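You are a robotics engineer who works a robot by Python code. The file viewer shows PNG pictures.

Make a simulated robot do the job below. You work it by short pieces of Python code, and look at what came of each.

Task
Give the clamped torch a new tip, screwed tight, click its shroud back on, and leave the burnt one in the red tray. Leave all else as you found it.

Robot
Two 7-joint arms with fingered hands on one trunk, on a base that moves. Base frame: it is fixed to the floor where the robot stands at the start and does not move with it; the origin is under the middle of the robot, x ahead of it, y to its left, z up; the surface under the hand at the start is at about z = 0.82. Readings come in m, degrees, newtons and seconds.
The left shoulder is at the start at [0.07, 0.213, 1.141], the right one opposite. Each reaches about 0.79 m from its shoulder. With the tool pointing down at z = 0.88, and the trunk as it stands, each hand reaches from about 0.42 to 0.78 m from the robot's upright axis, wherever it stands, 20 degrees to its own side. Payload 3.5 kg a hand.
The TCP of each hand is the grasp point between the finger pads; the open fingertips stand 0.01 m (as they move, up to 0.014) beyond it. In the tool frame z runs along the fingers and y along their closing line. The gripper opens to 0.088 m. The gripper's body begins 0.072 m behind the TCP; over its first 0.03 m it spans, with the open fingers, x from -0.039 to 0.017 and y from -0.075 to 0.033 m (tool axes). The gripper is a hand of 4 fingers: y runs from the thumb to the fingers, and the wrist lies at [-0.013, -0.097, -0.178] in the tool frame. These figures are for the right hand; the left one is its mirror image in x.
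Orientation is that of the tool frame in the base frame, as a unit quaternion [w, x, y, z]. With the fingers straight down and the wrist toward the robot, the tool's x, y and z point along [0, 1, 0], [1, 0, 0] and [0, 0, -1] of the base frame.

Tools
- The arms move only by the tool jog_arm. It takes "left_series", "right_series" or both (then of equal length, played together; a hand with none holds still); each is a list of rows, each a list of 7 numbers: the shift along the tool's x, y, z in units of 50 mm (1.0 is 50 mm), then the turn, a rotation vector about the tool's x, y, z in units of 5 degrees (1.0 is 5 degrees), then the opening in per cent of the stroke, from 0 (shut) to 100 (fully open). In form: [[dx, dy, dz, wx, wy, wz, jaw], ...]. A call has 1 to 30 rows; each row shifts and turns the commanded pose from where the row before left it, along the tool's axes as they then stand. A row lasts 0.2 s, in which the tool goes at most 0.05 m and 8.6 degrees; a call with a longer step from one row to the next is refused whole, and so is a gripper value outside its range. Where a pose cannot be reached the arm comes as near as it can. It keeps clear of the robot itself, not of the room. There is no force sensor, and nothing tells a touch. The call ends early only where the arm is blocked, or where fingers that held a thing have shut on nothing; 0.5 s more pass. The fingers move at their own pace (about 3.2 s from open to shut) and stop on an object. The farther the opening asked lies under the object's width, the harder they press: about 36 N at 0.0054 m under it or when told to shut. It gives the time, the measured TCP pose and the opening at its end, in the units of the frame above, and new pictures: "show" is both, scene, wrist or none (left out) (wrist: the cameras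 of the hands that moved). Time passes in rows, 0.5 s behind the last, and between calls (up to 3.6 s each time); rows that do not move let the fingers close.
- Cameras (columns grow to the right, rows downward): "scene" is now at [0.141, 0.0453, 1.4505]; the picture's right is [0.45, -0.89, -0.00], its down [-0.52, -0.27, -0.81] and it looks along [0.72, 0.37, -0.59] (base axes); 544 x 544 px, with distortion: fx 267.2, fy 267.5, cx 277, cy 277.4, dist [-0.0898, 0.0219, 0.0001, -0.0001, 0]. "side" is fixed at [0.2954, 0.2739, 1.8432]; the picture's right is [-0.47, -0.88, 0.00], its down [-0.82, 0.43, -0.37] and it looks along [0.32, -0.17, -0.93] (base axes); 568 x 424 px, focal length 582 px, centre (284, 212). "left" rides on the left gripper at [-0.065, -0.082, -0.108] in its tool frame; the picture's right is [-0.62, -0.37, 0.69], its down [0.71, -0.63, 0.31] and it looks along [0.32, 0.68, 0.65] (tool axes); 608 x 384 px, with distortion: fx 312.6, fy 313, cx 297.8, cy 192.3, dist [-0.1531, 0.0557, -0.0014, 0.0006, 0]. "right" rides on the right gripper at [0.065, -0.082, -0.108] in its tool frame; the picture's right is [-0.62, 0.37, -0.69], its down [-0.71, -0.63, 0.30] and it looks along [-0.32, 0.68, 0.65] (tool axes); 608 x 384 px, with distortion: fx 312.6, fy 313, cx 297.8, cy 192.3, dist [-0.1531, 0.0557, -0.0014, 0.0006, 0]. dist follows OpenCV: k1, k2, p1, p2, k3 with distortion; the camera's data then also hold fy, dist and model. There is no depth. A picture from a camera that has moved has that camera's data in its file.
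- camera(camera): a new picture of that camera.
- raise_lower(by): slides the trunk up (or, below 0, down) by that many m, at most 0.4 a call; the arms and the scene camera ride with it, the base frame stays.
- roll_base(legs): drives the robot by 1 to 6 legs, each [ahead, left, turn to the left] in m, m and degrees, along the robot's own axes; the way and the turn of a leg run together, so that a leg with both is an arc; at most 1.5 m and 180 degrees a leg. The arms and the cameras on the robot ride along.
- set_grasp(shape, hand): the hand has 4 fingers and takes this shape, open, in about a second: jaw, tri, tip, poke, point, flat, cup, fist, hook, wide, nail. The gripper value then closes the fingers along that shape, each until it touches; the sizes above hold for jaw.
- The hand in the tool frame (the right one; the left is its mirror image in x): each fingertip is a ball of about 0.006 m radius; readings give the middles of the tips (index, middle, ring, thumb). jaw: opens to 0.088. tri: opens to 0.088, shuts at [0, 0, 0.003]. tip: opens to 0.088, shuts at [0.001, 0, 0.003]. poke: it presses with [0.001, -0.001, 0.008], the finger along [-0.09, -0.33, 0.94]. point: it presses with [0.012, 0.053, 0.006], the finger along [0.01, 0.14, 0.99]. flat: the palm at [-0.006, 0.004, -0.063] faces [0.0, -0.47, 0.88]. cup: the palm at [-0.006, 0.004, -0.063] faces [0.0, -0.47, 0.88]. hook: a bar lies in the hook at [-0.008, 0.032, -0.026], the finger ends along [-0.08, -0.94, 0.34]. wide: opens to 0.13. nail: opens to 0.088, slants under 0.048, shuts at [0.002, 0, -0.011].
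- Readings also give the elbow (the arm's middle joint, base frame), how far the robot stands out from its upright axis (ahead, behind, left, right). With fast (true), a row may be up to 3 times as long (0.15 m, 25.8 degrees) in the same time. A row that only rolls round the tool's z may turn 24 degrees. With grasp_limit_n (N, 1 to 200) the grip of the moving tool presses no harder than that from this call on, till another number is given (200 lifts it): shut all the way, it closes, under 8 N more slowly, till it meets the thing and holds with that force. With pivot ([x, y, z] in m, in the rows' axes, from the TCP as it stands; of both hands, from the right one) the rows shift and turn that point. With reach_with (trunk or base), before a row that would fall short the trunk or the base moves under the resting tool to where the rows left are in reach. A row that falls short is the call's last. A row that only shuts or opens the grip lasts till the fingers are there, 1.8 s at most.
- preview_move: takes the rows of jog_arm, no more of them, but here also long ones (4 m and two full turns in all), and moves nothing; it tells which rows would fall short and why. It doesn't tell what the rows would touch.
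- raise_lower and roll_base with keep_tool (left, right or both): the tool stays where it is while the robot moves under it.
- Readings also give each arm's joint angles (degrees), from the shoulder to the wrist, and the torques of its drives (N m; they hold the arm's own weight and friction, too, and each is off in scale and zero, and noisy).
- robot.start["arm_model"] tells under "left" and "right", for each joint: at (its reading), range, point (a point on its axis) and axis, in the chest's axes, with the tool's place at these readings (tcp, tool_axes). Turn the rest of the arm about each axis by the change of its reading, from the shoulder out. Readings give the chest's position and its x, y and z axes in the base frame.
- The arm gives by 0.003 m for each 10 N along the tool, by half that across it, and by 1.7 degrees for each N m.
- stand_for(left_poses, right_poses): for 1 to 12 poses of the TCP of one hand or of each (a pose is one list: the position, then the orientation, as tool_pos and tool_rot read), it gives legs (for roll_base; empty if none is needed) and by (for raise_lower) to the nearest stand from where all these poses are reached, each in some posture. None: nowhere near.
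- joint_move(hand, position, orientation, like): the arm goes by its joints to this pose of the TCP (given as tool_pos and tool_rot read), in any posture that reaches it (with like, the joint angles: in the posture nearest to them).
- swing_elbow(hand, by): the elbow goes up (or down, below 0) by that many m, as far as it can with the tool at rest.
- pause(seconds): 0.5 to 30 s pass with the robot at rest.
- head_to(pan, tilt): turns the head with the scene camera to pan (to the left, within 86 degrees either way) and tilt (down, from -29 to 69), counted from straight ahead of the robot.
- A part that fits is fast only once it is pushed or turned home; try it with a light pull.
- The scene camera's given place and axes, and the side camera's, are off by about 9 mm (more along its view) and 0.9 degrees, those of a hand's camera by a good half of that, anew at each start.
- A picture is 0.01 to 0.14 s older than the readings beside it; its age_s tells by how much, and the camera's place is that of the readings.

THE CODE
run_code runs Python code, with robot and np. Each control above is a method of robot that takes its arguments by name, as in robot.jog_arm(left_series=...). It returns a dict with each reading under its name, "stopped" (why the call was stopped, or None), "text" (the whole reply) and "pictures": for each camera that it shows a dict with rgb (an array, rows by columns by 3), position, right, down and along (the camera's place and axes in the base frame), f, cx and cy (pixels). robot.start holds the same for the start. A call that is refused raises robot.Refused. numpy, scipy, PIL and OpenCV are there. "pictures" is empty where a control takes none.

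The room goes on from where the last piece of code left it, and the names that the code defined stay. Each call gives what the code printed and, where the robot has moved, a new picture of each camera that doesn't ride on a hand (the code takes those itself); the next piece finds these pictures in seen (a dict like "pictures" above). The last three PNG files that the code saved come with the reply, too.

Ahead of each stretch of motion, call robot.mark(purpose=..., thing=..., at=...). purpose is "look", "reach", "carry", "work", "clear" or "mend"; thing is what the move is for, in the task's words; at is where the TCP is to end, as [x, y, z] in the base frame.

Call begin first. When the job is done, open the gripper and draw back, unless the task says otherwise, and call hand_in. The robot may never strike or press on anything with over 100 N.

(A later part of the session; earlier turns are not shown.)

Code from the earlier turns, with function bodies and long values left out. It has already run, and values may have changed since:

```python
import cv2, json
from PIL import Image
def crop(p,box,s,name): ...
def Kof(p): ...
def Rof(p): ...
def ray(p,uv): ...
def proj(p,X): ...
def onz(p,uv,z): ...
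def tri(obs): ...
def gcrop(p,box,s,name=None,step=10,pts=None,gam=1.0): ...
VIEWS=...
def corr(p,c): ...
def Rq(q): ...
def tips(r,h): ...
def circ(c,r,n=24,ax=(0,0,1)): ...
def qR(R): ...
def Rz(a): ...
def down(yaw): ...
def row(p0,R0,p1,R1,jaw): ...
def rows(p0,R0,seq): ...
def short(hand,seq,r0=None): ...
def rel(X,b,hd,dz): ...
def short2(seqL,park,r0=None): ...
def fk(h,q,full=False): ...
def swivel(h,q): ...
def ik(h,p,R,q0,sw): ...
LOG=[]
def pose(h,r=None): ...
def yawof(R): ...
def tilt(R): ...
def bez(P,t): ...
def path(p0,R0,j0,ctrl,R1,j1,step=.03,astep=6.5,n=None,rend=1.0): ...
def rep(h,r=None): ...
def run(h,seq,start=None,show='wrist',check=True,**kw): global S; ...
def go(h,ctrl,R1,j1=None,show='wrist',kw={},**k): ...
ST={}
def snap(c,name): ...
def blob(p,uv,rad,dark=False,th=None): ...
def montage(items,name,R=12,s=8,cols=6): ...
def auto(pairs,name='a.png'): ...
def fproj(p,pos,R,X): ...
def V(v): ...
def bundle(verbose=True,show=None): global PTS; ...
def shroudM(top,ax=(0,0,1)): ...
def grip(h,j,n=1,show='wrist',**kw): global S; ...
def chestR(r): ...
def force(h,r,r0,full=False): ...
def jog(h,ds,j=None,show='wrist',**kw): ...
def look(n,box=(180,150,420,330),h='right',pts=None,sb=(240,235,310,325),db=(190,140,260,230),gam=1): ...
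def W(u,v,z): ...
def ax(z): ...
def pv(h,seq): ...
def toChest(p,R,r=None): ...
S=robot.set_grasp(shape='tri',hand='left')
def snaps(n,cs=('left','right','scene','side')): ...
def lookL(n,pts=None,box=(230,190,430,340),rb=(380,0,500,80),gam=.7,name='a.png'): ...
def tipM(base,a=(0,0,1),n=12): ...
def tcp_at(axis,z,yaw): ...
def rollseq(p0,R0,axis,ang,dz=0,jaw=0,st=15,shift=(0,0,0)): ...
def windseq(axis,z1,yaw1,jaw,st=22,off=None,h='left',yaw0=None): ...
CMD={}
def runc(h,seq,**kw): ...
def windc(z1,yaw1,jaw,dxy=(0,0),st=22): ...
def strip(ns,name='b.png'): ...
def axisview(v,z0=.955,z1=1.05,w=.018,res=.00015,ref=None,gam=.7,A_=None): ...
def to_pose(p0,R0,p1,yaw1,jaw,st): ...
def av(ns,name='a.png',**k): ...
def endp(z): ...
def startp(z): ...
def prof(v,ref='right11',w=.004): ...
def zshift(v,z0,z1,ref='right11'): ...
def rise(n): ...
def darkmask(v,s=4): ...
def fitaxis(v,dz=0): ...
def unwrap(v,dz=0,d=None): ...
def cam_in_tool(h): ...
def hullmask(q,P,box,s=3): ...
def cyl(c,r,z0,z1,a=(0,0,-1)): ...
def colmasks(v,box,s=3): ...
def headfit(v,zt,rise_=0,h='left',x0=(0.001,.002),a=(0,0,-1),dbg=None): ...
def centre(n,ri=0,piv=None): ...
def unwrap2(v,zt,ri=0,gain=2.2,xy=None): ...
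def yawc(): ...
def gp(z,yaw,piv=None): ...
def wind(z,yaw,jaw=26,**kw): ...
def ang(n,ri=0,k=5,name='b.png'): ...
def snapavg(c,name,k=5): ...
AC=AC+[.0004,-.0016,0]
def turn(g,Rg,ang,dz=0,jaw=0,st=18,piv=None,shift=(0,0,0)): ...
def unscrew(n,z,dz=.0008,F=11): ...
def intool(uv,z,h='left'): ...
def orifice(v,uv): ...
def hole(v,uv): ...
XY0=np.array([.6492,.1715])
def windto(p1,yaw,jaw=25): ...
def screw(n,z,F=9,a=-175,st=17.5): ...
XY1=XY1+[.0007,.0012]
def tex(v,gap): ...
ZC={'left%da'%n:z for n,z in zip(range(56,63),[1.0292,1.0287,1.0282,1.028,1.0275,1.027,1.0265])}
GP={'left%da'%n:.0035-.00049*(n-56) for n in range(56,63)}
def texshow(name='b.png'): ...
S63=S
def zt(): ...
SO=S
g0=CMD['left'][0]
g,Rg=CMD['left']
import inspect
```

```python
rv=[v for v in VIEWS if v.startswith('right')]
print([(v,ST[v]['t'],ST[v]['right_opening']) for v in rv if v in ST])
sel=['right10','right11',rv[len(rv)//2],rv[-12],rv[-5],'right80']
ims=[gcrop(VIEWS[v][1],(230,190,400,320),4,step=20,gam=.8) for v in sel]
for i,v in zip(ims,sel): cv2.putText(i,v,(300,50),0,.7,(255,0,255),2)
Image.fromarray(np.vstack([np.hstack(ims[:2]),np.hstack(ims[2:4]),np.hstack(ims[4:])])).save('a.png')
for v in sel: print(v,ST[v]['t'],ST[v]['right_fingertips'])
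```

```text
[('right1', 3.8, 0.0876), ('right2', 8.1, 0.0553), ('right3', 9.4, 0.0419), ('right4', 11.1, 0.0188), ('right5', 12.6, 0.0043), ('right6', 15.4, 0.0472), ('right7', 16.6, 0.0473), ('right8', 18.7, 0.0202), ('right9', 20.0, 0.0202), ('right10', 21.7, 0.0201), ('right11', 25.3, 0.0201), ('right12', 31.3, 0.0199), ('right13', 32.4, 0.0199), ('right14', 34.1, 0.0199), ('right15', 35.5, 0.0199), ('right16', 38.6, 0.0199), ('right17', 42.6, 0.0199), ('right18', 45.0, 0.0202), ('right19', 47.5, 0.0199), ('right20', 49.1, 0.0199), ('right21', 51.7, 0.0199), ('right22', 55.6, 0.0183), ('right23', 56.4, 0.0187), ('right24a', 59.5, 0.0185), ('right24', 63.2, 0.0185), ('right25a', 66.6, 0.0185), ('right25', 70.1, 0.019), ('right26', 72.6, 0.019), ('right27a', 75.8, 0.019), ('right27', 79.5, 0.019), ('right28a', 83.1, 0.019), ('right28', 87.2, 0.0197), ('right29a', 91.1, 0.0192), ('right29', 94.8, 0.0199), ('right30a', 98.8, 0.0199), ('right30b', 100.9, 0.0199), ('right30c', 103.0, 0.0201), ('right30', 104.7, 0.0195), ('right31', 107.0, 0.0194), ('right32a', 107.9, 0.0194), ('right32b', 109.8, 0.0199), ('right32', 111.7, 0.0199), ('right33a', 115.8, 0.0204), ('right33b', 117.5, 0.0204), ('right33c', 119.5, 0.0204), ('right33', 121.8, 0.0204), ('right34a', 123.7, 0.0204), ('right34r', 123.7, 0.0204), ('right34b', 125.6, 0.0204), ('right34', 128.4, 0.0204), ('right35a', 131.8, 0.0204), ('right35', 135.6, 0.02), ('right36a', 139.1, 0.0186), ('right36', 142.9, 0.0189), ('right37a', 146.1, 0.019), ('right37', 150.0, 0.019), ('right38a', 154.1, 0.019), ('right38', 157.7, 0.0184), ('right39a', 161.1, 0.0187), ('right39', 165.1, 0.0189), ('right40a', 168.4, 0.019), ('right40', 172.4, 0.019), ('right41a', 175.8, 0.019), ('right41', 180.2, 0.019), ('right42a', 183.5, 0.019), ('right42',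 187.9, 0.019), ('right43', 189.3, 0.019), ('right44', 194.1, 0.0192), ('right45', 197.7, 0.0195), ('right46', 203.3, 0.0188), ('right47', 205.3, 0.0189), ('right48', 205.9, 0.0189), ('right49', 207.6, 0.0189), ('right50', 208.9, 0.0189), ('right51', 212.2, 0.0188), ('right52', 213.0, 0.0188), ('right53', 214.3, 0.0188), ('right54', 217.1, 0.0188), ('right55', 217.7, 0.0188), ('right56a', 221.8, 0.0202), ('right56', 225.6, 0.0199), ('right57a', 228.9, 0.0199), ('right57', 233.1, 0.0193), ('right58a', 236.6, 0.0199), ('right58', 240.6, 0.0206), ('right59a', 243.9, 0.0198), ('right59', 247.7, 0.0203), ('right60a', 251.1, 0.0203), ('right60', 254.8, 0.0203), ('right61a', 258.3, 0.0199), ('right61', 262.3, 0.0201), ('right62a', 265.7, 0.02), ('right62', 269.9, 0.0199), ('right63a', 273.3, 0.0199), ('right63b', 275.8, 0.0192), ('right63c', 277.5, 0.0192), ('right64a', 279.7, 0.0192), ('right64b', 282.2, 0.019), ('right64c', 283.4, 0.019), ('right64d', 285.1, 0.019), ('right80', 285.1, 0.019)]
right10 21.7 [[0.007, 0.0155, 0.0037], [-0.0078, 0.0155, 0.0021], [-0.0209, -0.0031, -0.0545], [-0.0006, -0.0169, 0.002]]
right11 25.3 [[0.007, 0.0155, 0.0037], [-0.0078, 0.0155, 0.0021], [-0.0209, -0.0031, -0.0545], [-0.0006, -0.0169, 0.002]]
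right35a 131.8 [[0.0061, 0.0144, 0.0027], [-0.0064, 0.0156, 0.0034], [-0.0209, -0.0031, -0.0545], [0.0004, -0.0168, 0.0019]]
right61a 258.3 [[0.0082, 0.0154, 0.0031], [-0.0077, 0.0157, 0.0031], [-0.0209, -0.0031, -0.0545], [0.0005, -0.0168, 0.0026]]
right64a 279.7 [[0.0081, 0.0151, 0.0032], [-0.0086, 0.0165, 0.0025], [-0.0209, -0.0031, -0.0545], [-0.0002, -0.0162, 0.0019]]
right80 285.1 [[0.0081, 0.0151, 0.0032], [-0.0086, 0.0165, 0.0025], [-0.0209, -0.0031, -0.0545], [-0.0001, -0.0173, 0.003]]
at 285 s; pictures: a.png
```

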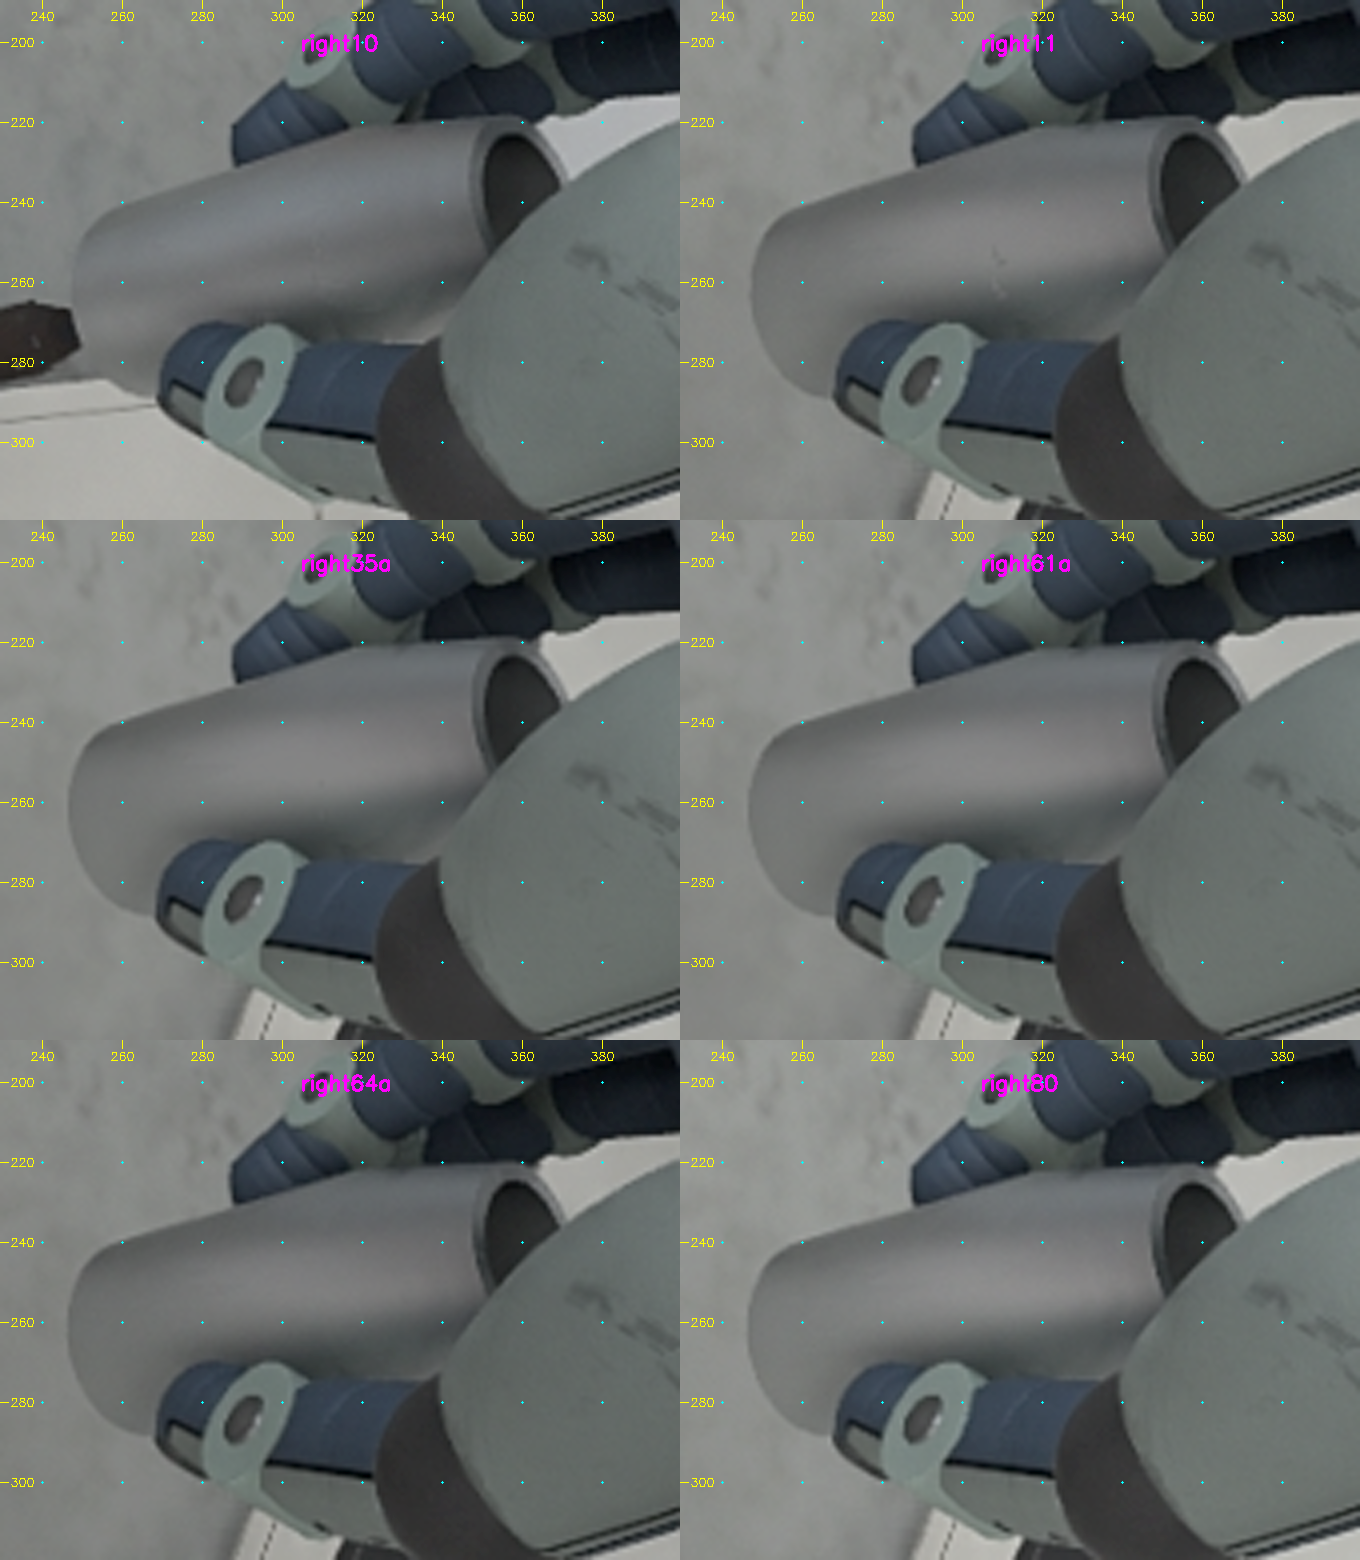

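```python
sel=['left62a','left62','left63b','left63c','left64b','left64c','left64d','left61']
ims=[gcrop(VIEWS[v][1],(250,200,390,300),5,step=20,gam=.7) for v in sel]
for i,v in zip(ims,sel): cv2.putText(i,v,(500,50),0,.7,(255,0,255),2)
Image.fromarray(np.vstack([np.hstack(ims[i:i+2]) for i in range(0,8,2)])).save('a.png')
for v in [v for v in VIEWS if v.startswith('left')][-26:]: 
    r=ST[v];print(v,r['t'],r['left_tool_pos'],round(yawof(Rq(r['left_tool_rot'])),1),r['left_opening'],(np.array(r['left_fingertips'])[[0,1,3],:2]*1e3).round(1).tolist(),r['left_joint torques'][-3:])
```

```text
left52 213.0 [0.6443, 0.1709, 1.0373] 14.2 0.0038 [[-8.0, 6.8], [7.7, 9.4], [-1.2, -8.9]] [0.52, 0.53, -0.08]
left53 214.3 [0.6444, 0.1719, 1.0315] 14.2 0.0036 [[-8.0, 6.8], [8.0, 9.4], [-1.2, -8.3]] [0.57, 0.35, -0.01]
left54 217.1 [0.6476, 0.174, 1.0307] -160.9 0.0036 [[-8.6, 6.8], [7.2, 9.5], [0.9, -8.0]] [-0.18, 0.05, -0.07]
left55 217.7 [0.6479, 0.1743, 1.0312] -160.9 0.0035 [[-8.6, 6.8], [7.3, 9.0], [0.9, -8.0]] [-0.27, -0.06, -0.01]
left56a 221.8 [0.6431, 0.1723, 1.0292] 14.4 0.022 [[-6.4, 17.0], [6.9, 16.9], [0.4, -17.5]] [0.53, 0.49, -0.03]
left56 225.6 [0.648, 0.1733, 1.0286] -161.2 0.0028 [[-6.3, 7.8], [7.4, 9.4], [-1.3, -7.9]] [-0.44, 0.34, -0.12]
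left57a 228.9 [0.6435, 0.1703, 1.0284] 14.3 0.0202 [[-6.4, 17.0], [6.6, 17.6], [-0.1, -17.8]] [0.72, 0.33, 0.0]
left57 233.1 [0.6488, 0.1738, 1.0272] -161.2 0.0048 [[-8.1, 7.7], [7.9, 7.4], [-1.0, -8.6]] [-0.25, -0.24, 0.0]
left58a 236.6 [0.6434, 0.172, 1.0267] 14.5 0.0221 [[-8.2, 17.3], [6.9, 16.6], [-0.1, -18.1]] [0.51, 0.33, -0.06]
left58 240.6 [0.649, 0.1746, 1.026] -160.5 0.0017 [[-8.5, 3.9], [6.9, 9.3], [-1.4, -7.2]] [-0.55, 0.59, -0.16]
left59a 243.9 [0.6448, 0.1715, 1.027] 14.5 0.022 [[-7.3, 17.3], [6.9, 16.9], [-0.5, -17.5]] [0.69, 0.37, 0.01]
left59 247.7 [0.647, 0.1726, 1.026] -160.8 0.0035 [[-7.7, 6.7], [8.1, 6.4], [1.6, -8.4]] [0.02, -0.93, 0.06]
left60a 251.1 [0.6446, 0.1732, 1.0258] 14.7 0.0225 [[-6.9, 17.3], [7.4, 16.9], [0.9, -17.6]] [0.49, 0.32, -0.07]
left60 254.8 [0.6479, 0.173, 1.024] -160.9 0.0048 [[-7.3, 7.7], [8.2, 8.1], [-0.5, -9.0]] [-0.19, 0.06, -0.04]
left61a 258.3 [0.6442, 0.1734, 1.0252] 14.6 0.0223 [[-8.3, 16.3], [7.8, 17.9], [-0.1, -17.2]] [0.5, 0.33, -0.09]
left61 262.3 [0.6478, 0.1739, 1.0248] -160.8 0.0039 [[-7.1, 6.2], [7.1, 9.8], [0.1, -8.0]] [-0.31, 0.24, -0.1]
left62a 265.7 [0.644, 0.1743, 1.024] 14.9 0.024 [[-7.7, 17.0], [5.9, 17.6], [-0.3, -17.1]] [0.51, 0.34, -0.09]
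left62 269.9 [0.6492, 0.1747, 1.0234] -160.8 0.0029 [[-5.9, 6.3], [7.0, 9.6], [0.8, -6.9]] [-0.25, 0.01, -0.01]
left63a 273.3 [0.6433, 0.172, 1.0244] 14.9 0.0208 [[-7.0, 17.2], [7.4, 17.5], [-0.8, -16.6]] [0.5, 0.33, -0.07]
left63b 275.8 [0.6465, 0.1727, 1.0229] 14.5 0.0035 [[-8.5, 5.2], [8.8, 6.6], [0.5, -9.1]] [1.41, 0.31, -0.07]
left63c 277.5 [0.6434, 0.1779, 1.0238] -45.7 0.0015 [[-9.1, 3.4], [8.4, 4.5], [-2.5, -3.7]] [-0.08, 1.06, -0.03]
left64a 279.7 [0.6465, 0.1759, 1.0242] -45.3 0.0225 [[-7.1, 16.5], [6.6, 17.0], [0.3, -17.6]] [-0.3, 0.43, -0.07]
left64b 282.2 [0.6471, 0.1757, 1.0237] -45.3 0.0047 [[-6.7, 9.7], [7.7, 4.7], [1.3, -7.5]] [-0.34, 0.33, -0.01]
left64c 283.4 [0.6473, 0.1769, 1.0243] -69.5 0.002 [[-8.1, 10.4], [7.7, 4.7], [0.0, -7.4]] [-0.95, 0.04, -0.04]
left64d 285.1 [0.6486, 0.1772, 1.024] -114.5 0.0006 [[-8.1, 11.0], [8.4, 3.4], [-3.1, -5.6]] [-0.72, -0.65, 0.08]
left80 285.1 [0.6486, 0.1772, 1.024] -114.5 0.0006 [[-8.1, 11.0], [8.4, 3.4], [-3.1, -5.6]] [-0.72, -0.65, 0.08]
at 285 s; pictures: a.png
```

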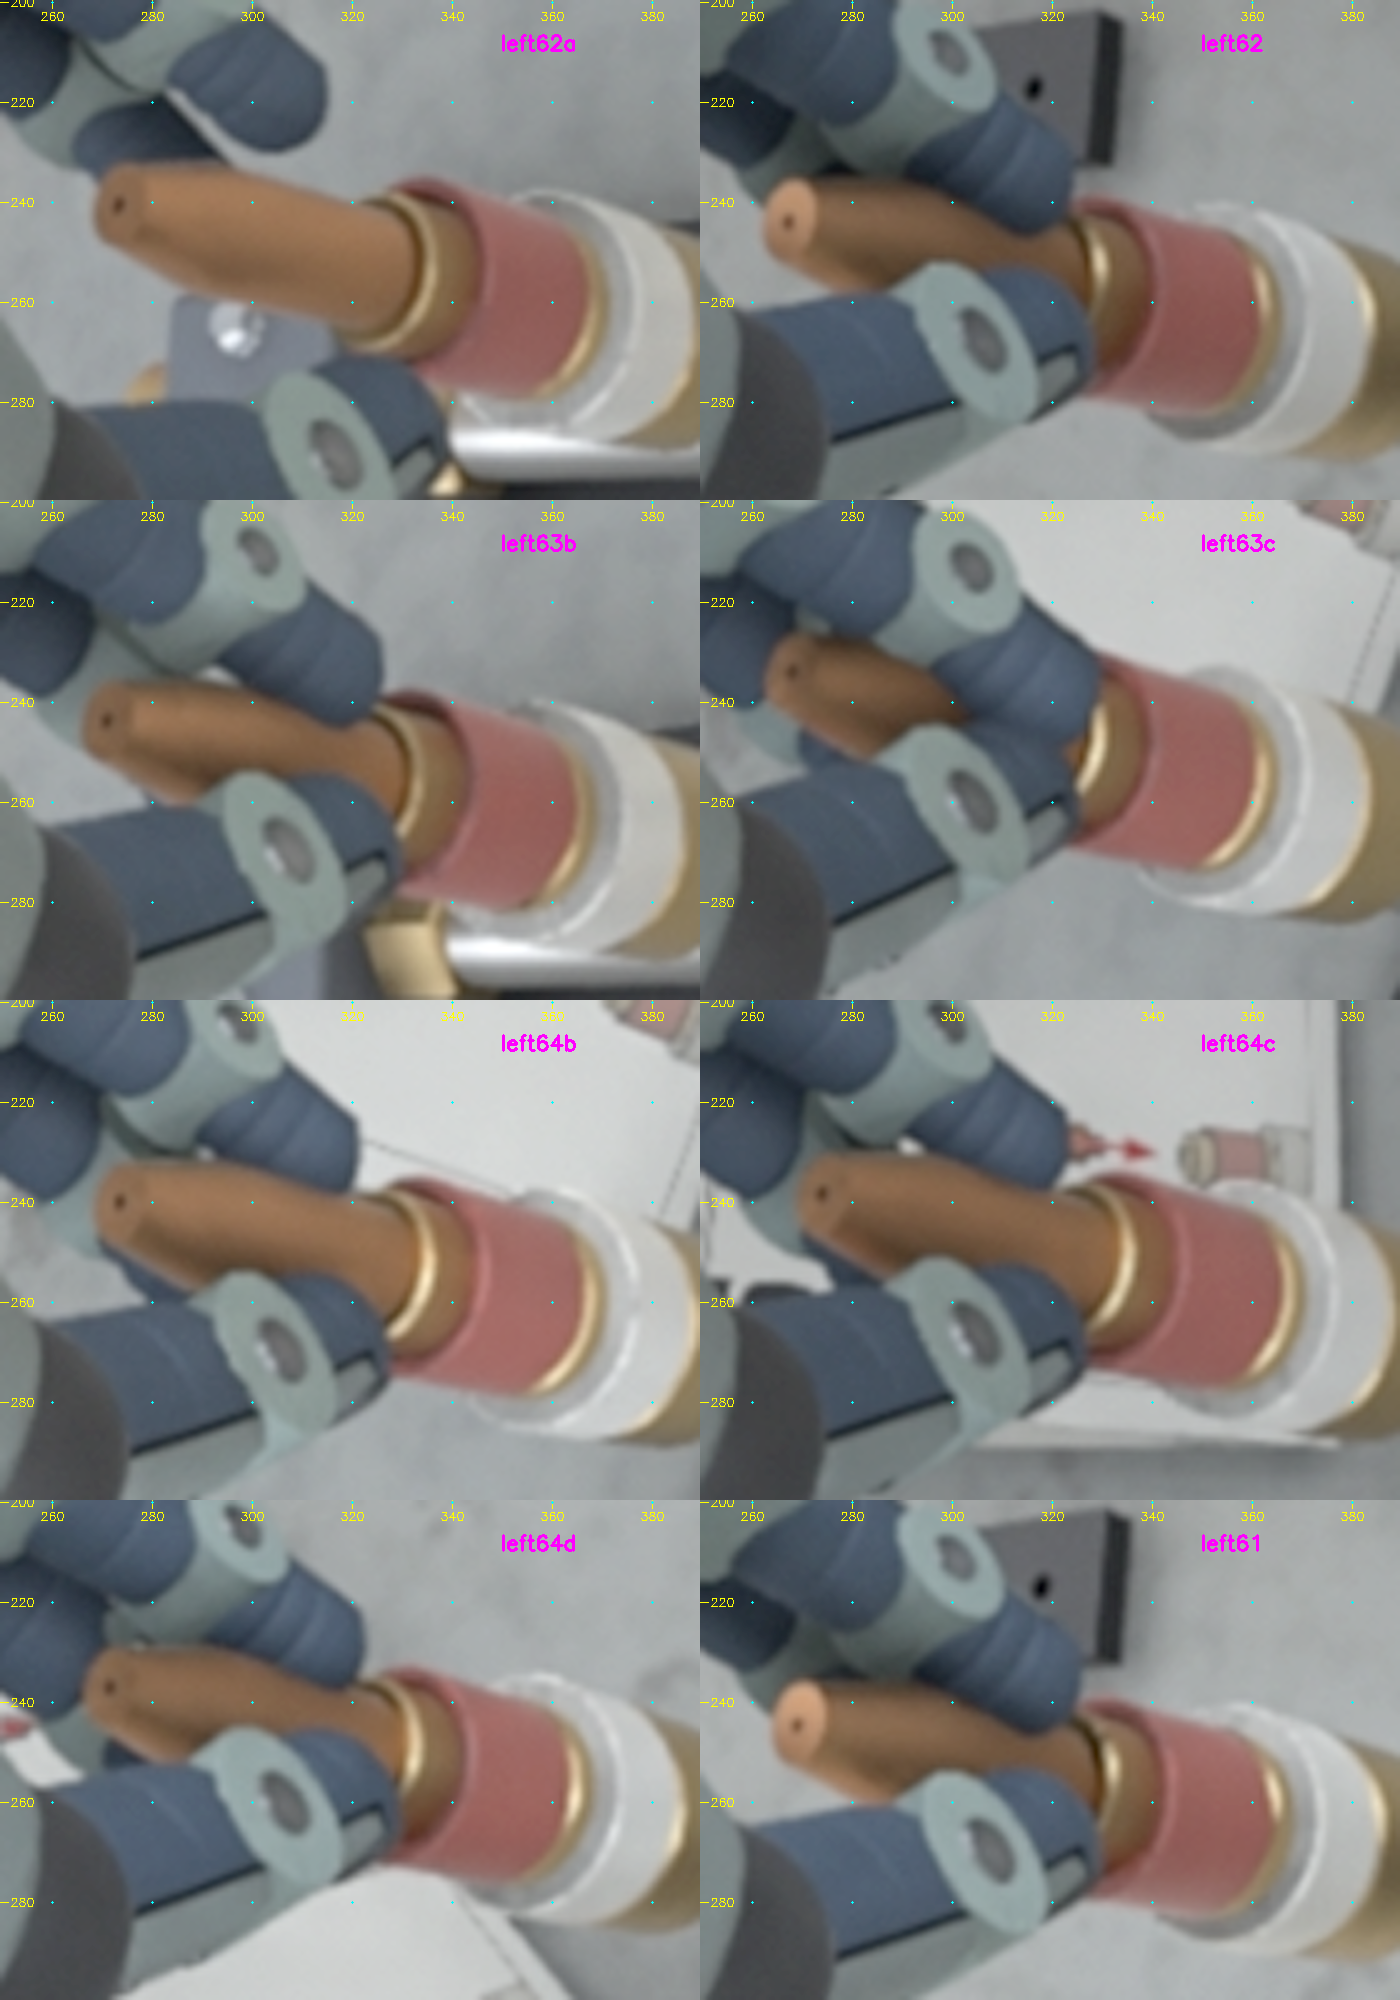

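```python
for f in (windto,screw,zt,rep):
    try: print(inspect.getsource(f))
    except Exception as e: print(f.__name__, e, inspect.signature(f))
print(GP,ZC)
for v in [v for v in VIEWS if v.startswith('left')][:-26]: 
    r=ST[v];print(v,r['t'],r['left_tool_pos'],round(yawof(Rq(r['left_tool_rot'])),1),r['left_opening'],(np.array(r['left_fingertips'])[[0,1,3],:2]*1e3).round(1).tolist(),r['left_joint torques'][-3:])
```

```text
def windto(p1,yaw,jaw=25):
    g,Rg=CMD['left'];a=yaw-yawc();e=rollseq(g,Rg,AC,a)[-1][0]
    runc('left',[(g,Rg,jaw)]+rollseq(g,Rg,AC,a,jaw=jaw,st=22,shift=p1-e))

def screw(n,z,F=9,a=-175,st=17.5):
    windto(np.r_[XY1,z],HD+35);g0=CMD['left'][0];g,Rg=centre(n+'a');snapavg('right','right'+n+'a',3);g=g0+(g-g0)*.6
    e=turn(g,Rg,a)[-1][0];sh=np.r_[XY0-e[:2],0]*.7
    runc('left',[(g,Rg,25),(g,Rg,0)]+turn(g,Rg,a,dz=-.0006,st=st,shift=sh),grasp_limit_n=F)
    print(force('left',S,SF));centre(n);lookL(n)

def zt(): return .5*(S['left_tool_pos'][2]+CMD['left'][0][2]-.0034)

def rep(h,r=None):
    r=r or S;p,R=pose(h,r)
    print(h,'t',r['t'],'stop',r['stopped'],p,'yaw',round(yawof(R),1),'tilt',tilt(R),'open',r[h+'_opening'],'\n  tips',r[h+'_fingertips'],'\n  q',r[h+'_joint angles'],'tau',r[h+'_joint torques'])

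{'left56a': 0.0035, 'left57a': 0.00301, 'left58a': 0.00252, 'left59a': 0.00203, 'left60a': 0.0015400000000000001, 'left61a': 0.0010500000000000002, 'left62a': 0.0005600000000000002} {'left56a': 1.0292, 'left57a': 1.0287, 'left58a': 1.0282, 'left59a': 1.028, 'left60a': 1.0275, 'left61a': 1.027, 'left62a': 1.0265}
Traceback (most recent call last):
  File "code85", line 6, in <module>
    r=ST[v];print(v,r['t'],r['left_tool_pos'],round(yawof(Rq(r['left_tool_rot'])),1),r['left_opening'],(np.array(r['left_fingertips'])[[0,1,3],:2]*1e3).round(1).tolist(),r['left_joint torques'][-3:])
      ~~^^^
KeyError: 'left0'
at 285 s; pictures: none, as the robot has not moved
```

```python
for v in [v for v in VIEWS if v.startswith('left') and v in ST][:-26]: 
    r=ST[v];print(v,r['t'],r['left_tool_pos'],round(yawof(Rq(r['left_tool_rot'])),1),r['left_opening'],(np.array(r['left_fingertips'])[[0,1,3],:2]*1e3).round(1).tolist(),r['left_joint torques'][-3:])
print(XY0,XY1,AC)
print(centre('81'))
```

```text
left1 3.8 [0.6737, 0.5139, 1.1683] -20.2 0.0877 [[-5.1, 48.7], [9.7, 50.4], [0.4, -50.9]] [-0.04, 0.46, -0.04]
left12 31.3 [0.6468, 0.1726, 1.0622] -135.3 0.0313 [[-6.8, 21.2], [8.6, 21.9], [0.7, -22.2]] [-0.38, 0.33, -0.04]
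left13 32.4 [0.6476, 0.1749, 1.0251] -135.8 0.024 [[-8.2, 17.3], [7.4, 18.0], [0.4, -18.5]] [-0.32, 0.38, -0.07]
left14 34.1 [0.6476, 0.1753, 1.025] -135.8 0.0041 [[-6.7, 6.9], [8.9, 9.1], [-0.1, -6.9]] [-0.31, 0.41, -0.03]
left15 35.5 [0.6446, 0.1748, 1.0258] -90.2 0.0032 [[-7.2, 6.4], [7.0, 9.3], [0.0, -8.5]] [-0.83, -0.01, 0.08]
left16 38.6 [0.6444, 0.1693, 1.0271] 21.6 0.0036 [[-6.6, 5.4], [9.6, 7.7], [-1.2, -6.9]] [0.36, 0.83, 0.05]
left17 42.6 [0.6514, 0.1713, 1.0253] -150.6 0.0206 [[-6.5, 15.7], [7.3, 16.8], [-0.4, -17.1]] [-0.32, -0.13, 0.01]
left18 45.0 [0.6489, 0.175, 1.0261] -150.6 0.005 [[-7.4, 9.4], [8.0, 10.0], [-0.5, -7.9]] [-0.42, -0.49, 0.01]
left19 47.5 [0.6441, 0.1724, 1.0254] 17.6 0.0044 [[-6.5, 8.3], [7.6, 8.1], [-0.2, -8.0]] [1.79, 1.32, 0.11]
left20 49.1 [0.6448, 0.1727, 1.0256] 17.6 0.023 [[-6.8, 16.1], [7.1, 15.8], [0.2, -16.6]] [0.64, 0.29, -0.09]
left21 51.7 [0.6497, 0.1734, 1.0252] -155.6 0.023 [[-6.8, 16.1], [7.1, 15.8], [0.2, -16.6]] [-0.32, -0.09, 0.0]
left22 55.6 [0.6437, 0.1704, 1.0262] 17.3 0.0034 [[-5.9, 5.7], [8.6, 10.3], [1.7, -7.0]] [2.06, 1.17, 0.07]
left23 56.4 [0.6445, 0.17, 1.0267] 17.3 0.0029 [[-8.2, 6.3], [7.4, 10.4], [1.3, -5.9]] [2.05, 0.96, 0.04]
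left24a 59.5 [0.6501, 0.175, 1.0251] -155.9 0.0206 [[-8.0, 16.8], [8.2, 16.5], [0.1, -18.3]] [-0.43, -0.12, -0.05]
left24 63.2 [0.6433, 0.1723, 1.0243] 17.4 0.0039 [[-8.2, 8.8], [9.4, 7.9], [0.9, -5.3]] [1.28, 1.24, 0.15]
left25a 66.6 [0.6512, 0.1748, 1.0251] -155.7 0.0207 [[-6.1, 17.0], [6.9, 16.9], [0.6, -16.8]] [-0.28, -0.14, 0.0]
left25 70.1 [0.6429, 0.171, 1.0278] 17.6 0.0048 [[-7.4, 8.9], [8.4, 7.8], [0.9, -5.4]] [1.37, 1.12, 0.07]
left26 72.6 [0.6498, 0.1731, 1.0274] -155.7 0.0057 [[-6.0, 11.9], [9.2, 5.3], [-0.8, -7.1]] [-0.43, -0.78, 0.03]
left27a 75.8 [0.6435, 0.1731, 1.0257] 17.7 0.0229 [[-6.7, 16.1], [8.2, 16.8], [0.1, -17.9]] [0.72, 0.34, -0.08]
left27 79.5 [0.65, 0.1738, 1.0255] -155.8 0.0044 [[-8.0, 9.1], [6.8, 8.0], [-0.4, -7.4]] [0.02, -1.17, 0.16]
left28a 83.1 [0.6447, 0.1719, 1.0263] 17.7 0.0225 [[-6.7, 16.9], [6.4, 17.0], [-0.2, -16.9]] [0.52, 0.3, -0.08]
left28 87.2 [0.6494, 0.1774, 1.025] -155.8 0.0073 [[-7.1, 7.6], [8.1, 12.2], [-1.1, -4.9]] [-0.77, 0.19, -0.08]
left29a 91.1 [0.6433, 0.1709, 1.0244] 17.4 0.0207 [[-6.5, 16.7], [8.5, 15.8], [0.0, -17.1]] [0.55, 0.42, -0.08]
left29 94.8 [0.6487, 0.1759, 1.0235] -155.7 0.0012 [[-7.1, 0.4], [6.8, 10.8], [-1.1, -5.9]] [-0.48, 0.25, -0.08]
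left30a 98.8 [0.6437, 0.1704, 1.0136] 17.4 0.0292 [[-7.4, 20.2], [6.8, 20.2], [0.2, -21.2]] [0.66, 0.42, -0.06]
left30b 100.9 [0.6439, 0.1707, 1.0134] 17.4 0.0078 [[-8.4, 9.7], [7.4, 15.0], [0.0, -8.2]] [0.47, -0.24, -0.13]
left30c 103.0 [0.6439, 0.1781, 1.0134] -108.4 0.0067 [[-6.8, 6.0], [6.3, 16.0], [-0.8, -5.9]] [-0.6, 1.08, -0.25]
left30 104.7 [0.6448, 0.1772, 1.0125] -155.9 0.0063 [[-6.6, 6.5], [7.4, 11.9], [-8.4, 2.7]] [-0.49, 1.54, -0.32]
left31 107.0 [0.65, 0.1748, 1.0254] -155.5 0.0262 [[-6.6, 18.7], [7.4, 18.9], [-0.2, -19.8]] [-0.46, -0.13, -0.06]
left32a 107.9 [0.6486, 0.1731, 1.0113] -155.5 0.0262 [[-6.6, 18.7], [7.4, 18.9], [-0.2, -19.8]] [-0.47, -0.14, -0.07]
left32b 109.8 [0.6496, 0.1742, 1.0125] -155.3 0.0069 [[-10.5, 10.5], [11.4, 9.2], [0.4, -6.7]] [-0.55, 0.24, -0.05]
left32 111.7 [0.6522, 0.172, 1.0139] 168.9 0.0014 [[-9.1, 10.3], [8.1, -1.7], [-8.2, -1.6]] [-0.16, -0.5, -0.15]
left33a 115.8 [0.6437, 0.1747, 1.0121] -0.6 0.0262 [[-6.7, 19.4], [8.3, 20.5], [-0.3, -20.7]] [0.53, 0.39, -0.08]
left33b 117.5 [0.6431, 0.1713, 1.0125] -0.6 0.0088 [[-8.3, 11.0], [6.7, 13.6], [-0.6, -8.4]] [0.17, -0.11, -0.05]
left33c 119.5 [0.6449, 0.1758, 1.0118] -70.8 0.0086 [[-8.3, 9.6], [6.7, 13.6], [-0.3, -7.4]] [-0.35, -0.31, -0.04]
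left33 121.8 [0.6452, 0.1773, 1.0128] -160.6 0.0072 [[-7.6, 5.0], [8.7, 13.1], [-7.2, -0.7]] [-0.5, 0.95, -0.26]
left34a 123.7 [0.6489, 0.1741, 1.0251] -160.6 0.0246 [[-7.7, 18.4], [7.1, 18.4], [-0.1, -19.1]] [-0.32, -0.22, 0.0]
left34r 123.7 [0.6489, 0.1741, 1.0251] -160.6 0.0246 [[-7.7, 18.4], [7.1, 18.4], [-0.1, -19.1]] [-0.32, -0.22, 0.0]
left34b 125.6 [0.6494, 0.1733, 1.0255] -160.6 0.0034 [[-8.1, 8.6], [8.4, 8.1], [0.1, -8.5]] [-0.24, -0.21, -0.02]
left34 128.4 [0.643, 0.1728, 1.0257] 14.9 0.0022 [[-5.8, 9.9], [8.9, -1.4], [-3.0, -6.9]] [0.79, 1.21, 0.14]
left35a 131.8 [0.6503, 0.1755, 1.0259] -160.6 0.0229 [[-6.9, 17.0], [8.3, 16.4], [0.0, -18.1]] [-0.4, -0.19, -0.09]
left35 135.6 [0.6438, 0.1722, 1.0263] 14.7 0.0046 [[-7.7, 8.4], [7.5, 9.0], [-0.1, -6.3]] [0.23, 0.18, -0.01]
left36a 139.1 [0.6497, 0.1741, 1.0265] -160.8 0.0233 [[-6.5, 17.1], [6.6, 16.7], [0.4, -16.9]] [-0.34, -0.05, -0.01]
left36 142.9 [0.6437, 0.1734, 1.0272] 14.5 0.0073 [[-8.2, 10.7], [8.1, 7.4], [-0.1, -6.6]] [0.12, 1.63, 0.17]
left37a 146.1 [0.65, 0.1759, 1.0286] -160.9 0.0218 [[-8.6, 16.5], [7.8, 16.5], [-0.1, -18.0]] [-0.24, -0.08, 0.03]
left37 150.0 [0.6451, 0.173, 1.0282] 14.6 0.0035 [[-6.4, 7.6], [7.6, 7.4], [0.1, -8.1]] [1.36, 0.01, -0.08]
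left38a 154.1 [0.6489, 0.1732, 1.0267] -160.3 0.0215 [[-7.0, 16.7], [6.9, 17.5], [0.0, -17.7]] [-0.35, -0.03, 0.0]
left38 157.7 [0.6429, 0.1721, 1.0275] 14.5 0.0032 [[-8.3, 9.2], [7.9, 7.9], [2.5, -5.4]] [1.3, 0.85, 0.0]
left39a 161.1 [0.6481, 0.1746, 1.0279] -160.8 0.0239 [[-6.9, 17.0], [8.4, 16.6], [0.3, -17.1]] [-0.23, -0.05, 0.01]
left39 165.1 [0.6431, 0.1729, 1.0286] 14.7 0.0031 [[-7.6, 8.8], [7.2, 6.9], [0.0, -7.2]] [1.39, 0.65, -0.05]
left40a 168.4 [0.6493, 0.1726, 1.0282] -160.9 0.0223 [[-7.3, 16.8], [6.7, 17.2], [-0.4, -16.3]] [-0.23, -0.07, 0.01]
left40 172.4 [0.6437, 0.1728, 1.0298] 14.2 0.0047 [[-8.7, 6.2], [7.1, 9.7], [-0.3, -6.9]] [2.37, 0.14, -0.12]
left41a 175.8 [0.6473, 0.1741, 1.0304] -160.8 0.0242 [[-6.7, 18.3], [6.7, 15.8], [0.0, -17.4]] [-0.26, -0.05, 0.03]
left41 180.2 [0.6445, 0.1745, 1.0295] 14.5 0.0053 [[-7.5, 9.8], [5.8, 7.6], [-1.0, -8.0]] [0.63, 0.68, 0.07]
left42a 183.5 [0.6495, 0.1731, 1.0293] -160.7 0.0245 [[-7.6, 17.6], [8.0, 17.3], [0.9, -17.6]] [-0.25, -0.17, 0.01]
left42 187.9 [0.6432, 0.1728, 1.033] 14.6 0.0056 [[-7.6, 7.8], [7.8, 9.4], [-0.2, -6.7]] [0.5, 0.47, -0.07]
left43 189.3 [0.6433, 0.1734, 1.0439] 14.4 0.0056 [[-7.6, 7.8], [8.1, 9.6], [-0.1, -7.3]] [0.53, 0.45, -0.08]
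left44 194.1 [0.9561, 0.4836, 0.8842] 9.5 0.0056 [[-7.0, 5.7], [8.1, 9.6], [1.2, -7.1]] [-0.1, 0.55, -0.07]
left45 197.7 [0.9573, 0.4843, 0.9011] 9.5 0.0285 [[-8.2, 20.1], [7.7, 19.7], [0.2, -19.8]] [-0.18, 0.42, -0.02]
left46 203.3 [0.507, 0.0456, 0.884] -50.7 0.0246 [[-8.0, 19.3], [7.0, 18.6], [0.7, -20.6]] [0.12, 0.41, 0.02]
left47 205.3 [0.5112, 0.0456, 0.8491] -50.6 0.0211 [[-7.5, 16.9], [6.6, 17.2], [0.1, -18.3]] [0.04, 0.4, -0.05]
left48 205.9 [0.5095, 0.0441, 0.8505] -50.6 0.0182 [[-7.9, 14.7], [7.4, 16.3], [-0.5, -17.2]] [0.05, 0.49, -0.01]
left49 207.6 [0.5099, 0.0441, 0.8504] -50.6 0.0042 [[-8.0, 6.8], [6.6, 9.1], [-0.6, -7.6]] [-0.16, 0.29, -0.03]
left50 208.9 [0.5088, 0.0456, 0.8781] -50.6 0.0039 [[-8.0, 6.8], [7.7, 9.4], [0.4, -9.0]] [0.01, 0.42, -0.04]
left51 212.2 [0.646, 0.1727, 1.046] 14.4 0.0038 [[-8.0, 6.8], [7.7, 9.4], [0.4, -9.0]] [0.5, 0.38, -0.07]
[0.6492 0.1715] [0.6455 0.1707] [0.64706212 0.17042806 1.01004063]
axis in tool [-0.13  5.25]
(array([0.6487279 , 0.17104882, 1.0273    ]), array([[ 0.91068366, -0.41310443,  0.        ],
       [-0.41310443, -0.91068366,  0.        ],
       [ 0.        ,  0.        , -1.        ]]))
at 285 s; pictures: none, as the robot has not moved
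```

```python
robot.mark(purpose='work',thing='new tip',at=[0.6477,0.1735,1.024])
g,Rg=CMD['left'];gc=np.array([0.6487279,0.17104882,1.0270])
g1=g+(gc-g)*.7
p1=rollseq(g1,Rg,AC,85)[-1][0];print(p1)
windto(p1,yawc()+85)
print(centre('82a'),CMD['left'][0]);lookL('82a')
```

```text
[0.64595962 0.17264426 1.02709   ]
left t 288.4 stop None [0.6449 0.1746 1.0244] yaw -29.5 tilt [ 0.07 -0.35] open 0.0238 
  tips [[-0.0067, 0.0173, 0.0029], [0.0084, 0.0184, 0.0028], [0.021, -0.0055, -0.0457], [0.0, -0.0176, 0.0011]] 
  q [141.0, 12.8, 50.6, 110.5, 45.9, -0.8, -3.8] tau [11.25, 1.11, 4.05, -4.15, 0.03, 0.41, 0.02]
  meas-cmd mm [-1.1  2.  -2.7] deg [-0.35 -0.07 -0.09]
axis in tool [0.87 3.72]
(array([0.64721519, 0.17259104, 1.02709   ]), array([[ 0.49090375,  0.87121381,  0.        ],
       [ 0.87121381, -0.49090375,  0.        ],
       [ 0.        ,  0.        , -1.        ]])) [0.64595962 0.17264426 1.02709   ]
at 288 s; pictures: scene, side, a.png
```

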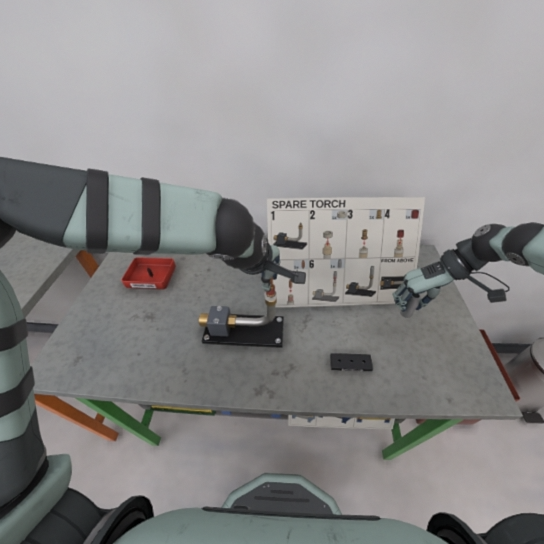

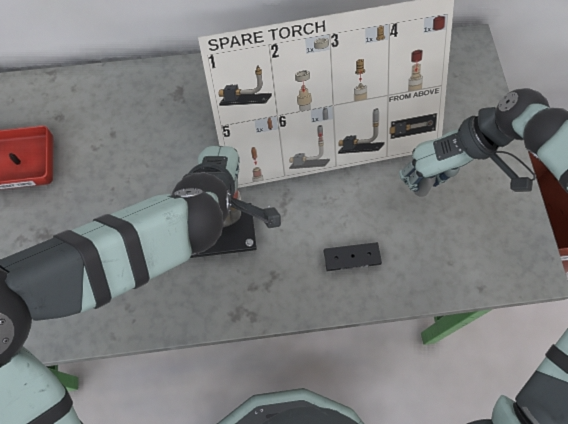

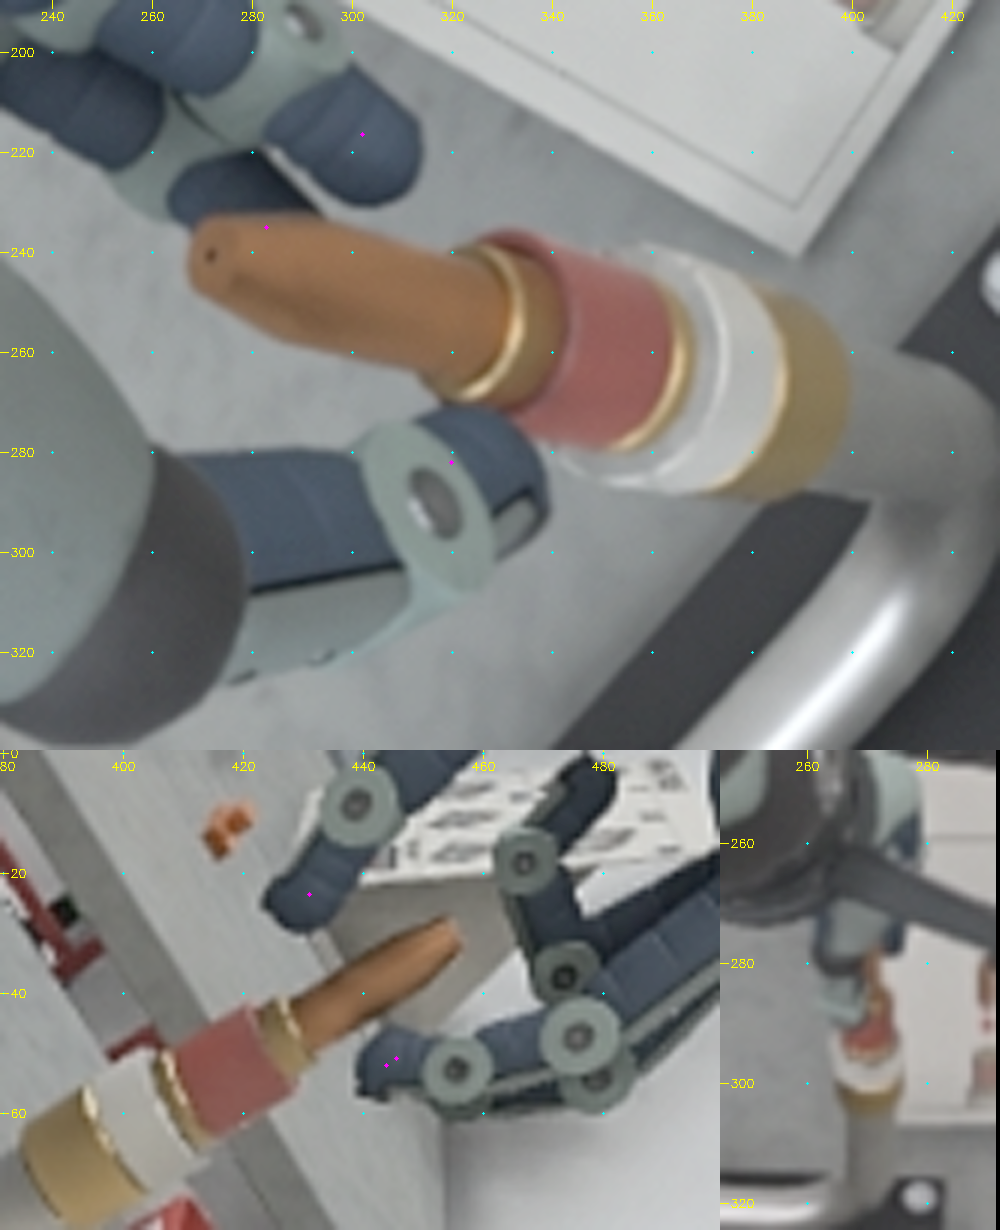

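```python
snapavg('right','right82a',5);S82=S
g0,Rg=CMD['left'];g=g0+(np.array([0.64721519,0.17259104,1.02709])-g0)*.8
runc('left',[(g,Rg,25),(g,Rg,0)]+turn(g,Rg,-60,st=10),grasp_limit_n=15)
print(centre('82b'),CMD['left'][0]);lookL('82b')
```

```text
left t 291.5 stop None [0.6467 0.175  1.0234] yaw -89.3 tilt [ 0.   -0.11] open 0.0022 
  tips [[-0.0094, 0.0067, 0.004], [0.0075, 0.0025, 0.0023], [0.0215, -0.0044, -0.056], [-0.0077, -0.0054, 0.0004]] 
  q [134.0, 25.3, 44.6, 98.8, 17.6, -28.4, -68.8] tau [12.95, -0.8, 5.34, -3.62, -0.68, -0.04, 0.01]
  meas-cmd mm [-2.3  0.8 -3.7] deg [-0.11 -0.    0.09]
axis in tool [0.39 3.51]
(array([0.64914882, 0.17327441, 1.02709   ]), array([[ 0.99994517,  0.01047178,  0.        ],
       [ 0.01047178, -0.99994517,  0.        ],
       [ 0.        ,  0.        , -1.        ]])) [0.64904929 0.17418342 1.02709   ]
at 292 s; pictures: scene, side, a.png
```

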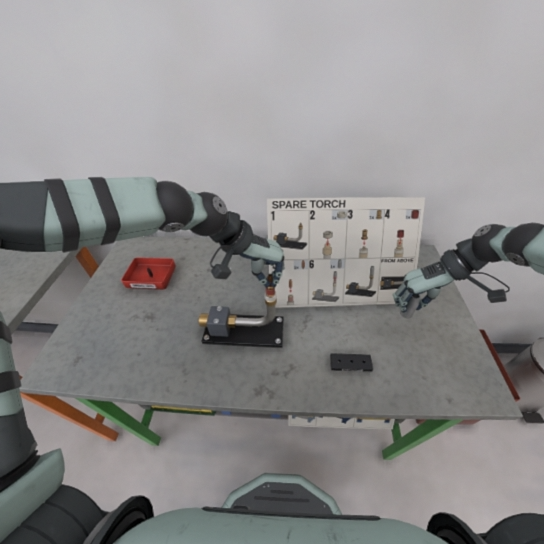

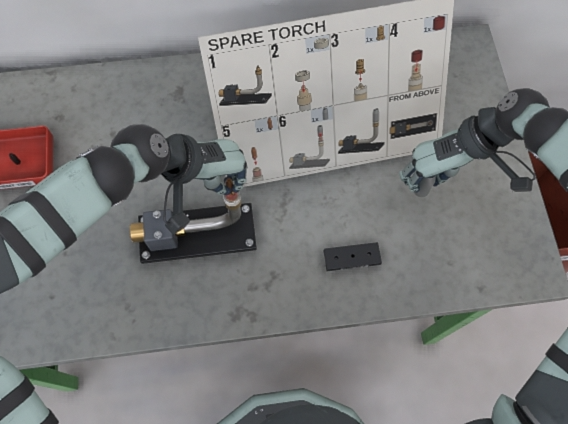

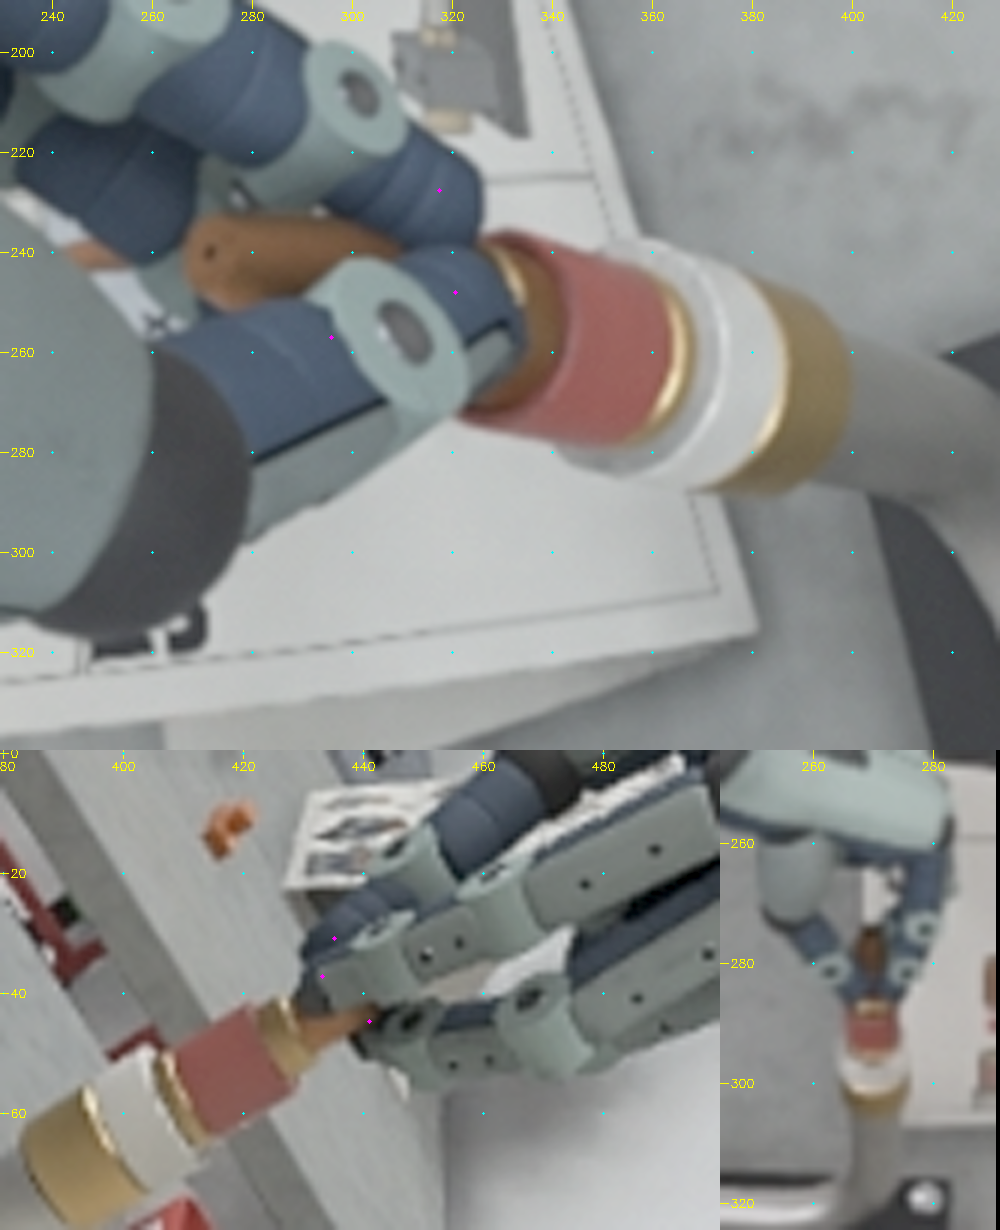

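```python
g,Rg=CMD['left']
runc('left',turn(g,Rg,-20,st=10))
snaps('82c')
LP=np.array([.69,.365,1.025])
robot.mark(purpose='clear',thing='new tip',at=LP.tolist())
g,Rg=CMD['left']
up=g+[0,0,.028]
seq=[(g,Rg,32),(g+[0,0,.010],Rg,32),(up,Rg,32)]+path(up,Rg,32,[up+[0,0,.05],np.array([.675,.28,1.10]),LP],Rg,32,step=.035)
runc('left',seq)
for c in ('left','right','scene','side'): snapavg(c,c+'83')
Image.fromarray(VIEWS['left83'][1]['rgb']).resize((1216,768)).save('a.png')
av(['11','34a','82a','83'],'b.png')
```

```text
left t 292.6 stop None [0.6469 0.1772 1.0229] yaw -109.5 tilt [ 0.21 -0.15] open 0.0004 
  tips [[-0.009, 0.0069, 0.0056], [0.0087, 0.003, 0.0014], [0.0209, -0.0026, -0.0548], [-0.0066, -0.0025, 0.0009]] 
  q [131.1, 21.9, 42.1, 89.5, 11.3, -45.0, -84.2] tau [14.17, -1.0, 5.72, -3.56, -0.87, -0.01, 0.01]
  meas-cmd mm [-3.1  3.1 -4.2] deg [-0.15 -0.21 -0.05]
left t 296.4 stop None [0.6876 0.368  1.0215] yaw -109.3 tilt [ 0.21 -0.15] open 0.0291 
  tips [[-0.0073, 0.0204, 0.0022], [0.0068, 0.0198, 0.0032], [0.0215, -0.0054, -0.0475], [0.0001, -0.0198, 0.002]] 
  q [144.6, 40.6, 20.4, 94.1, 13.9, -57.5, -105.4] tau [11.4, -5.35, 4.86, -3.63, -0.56, -0.1, -0.06]
  meas-cmd mm [-2.4  3.  -3.5] deg [-0.15 -0.21  0.06]
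at 296 s; pictures: scene, side, a.png, b.png
```

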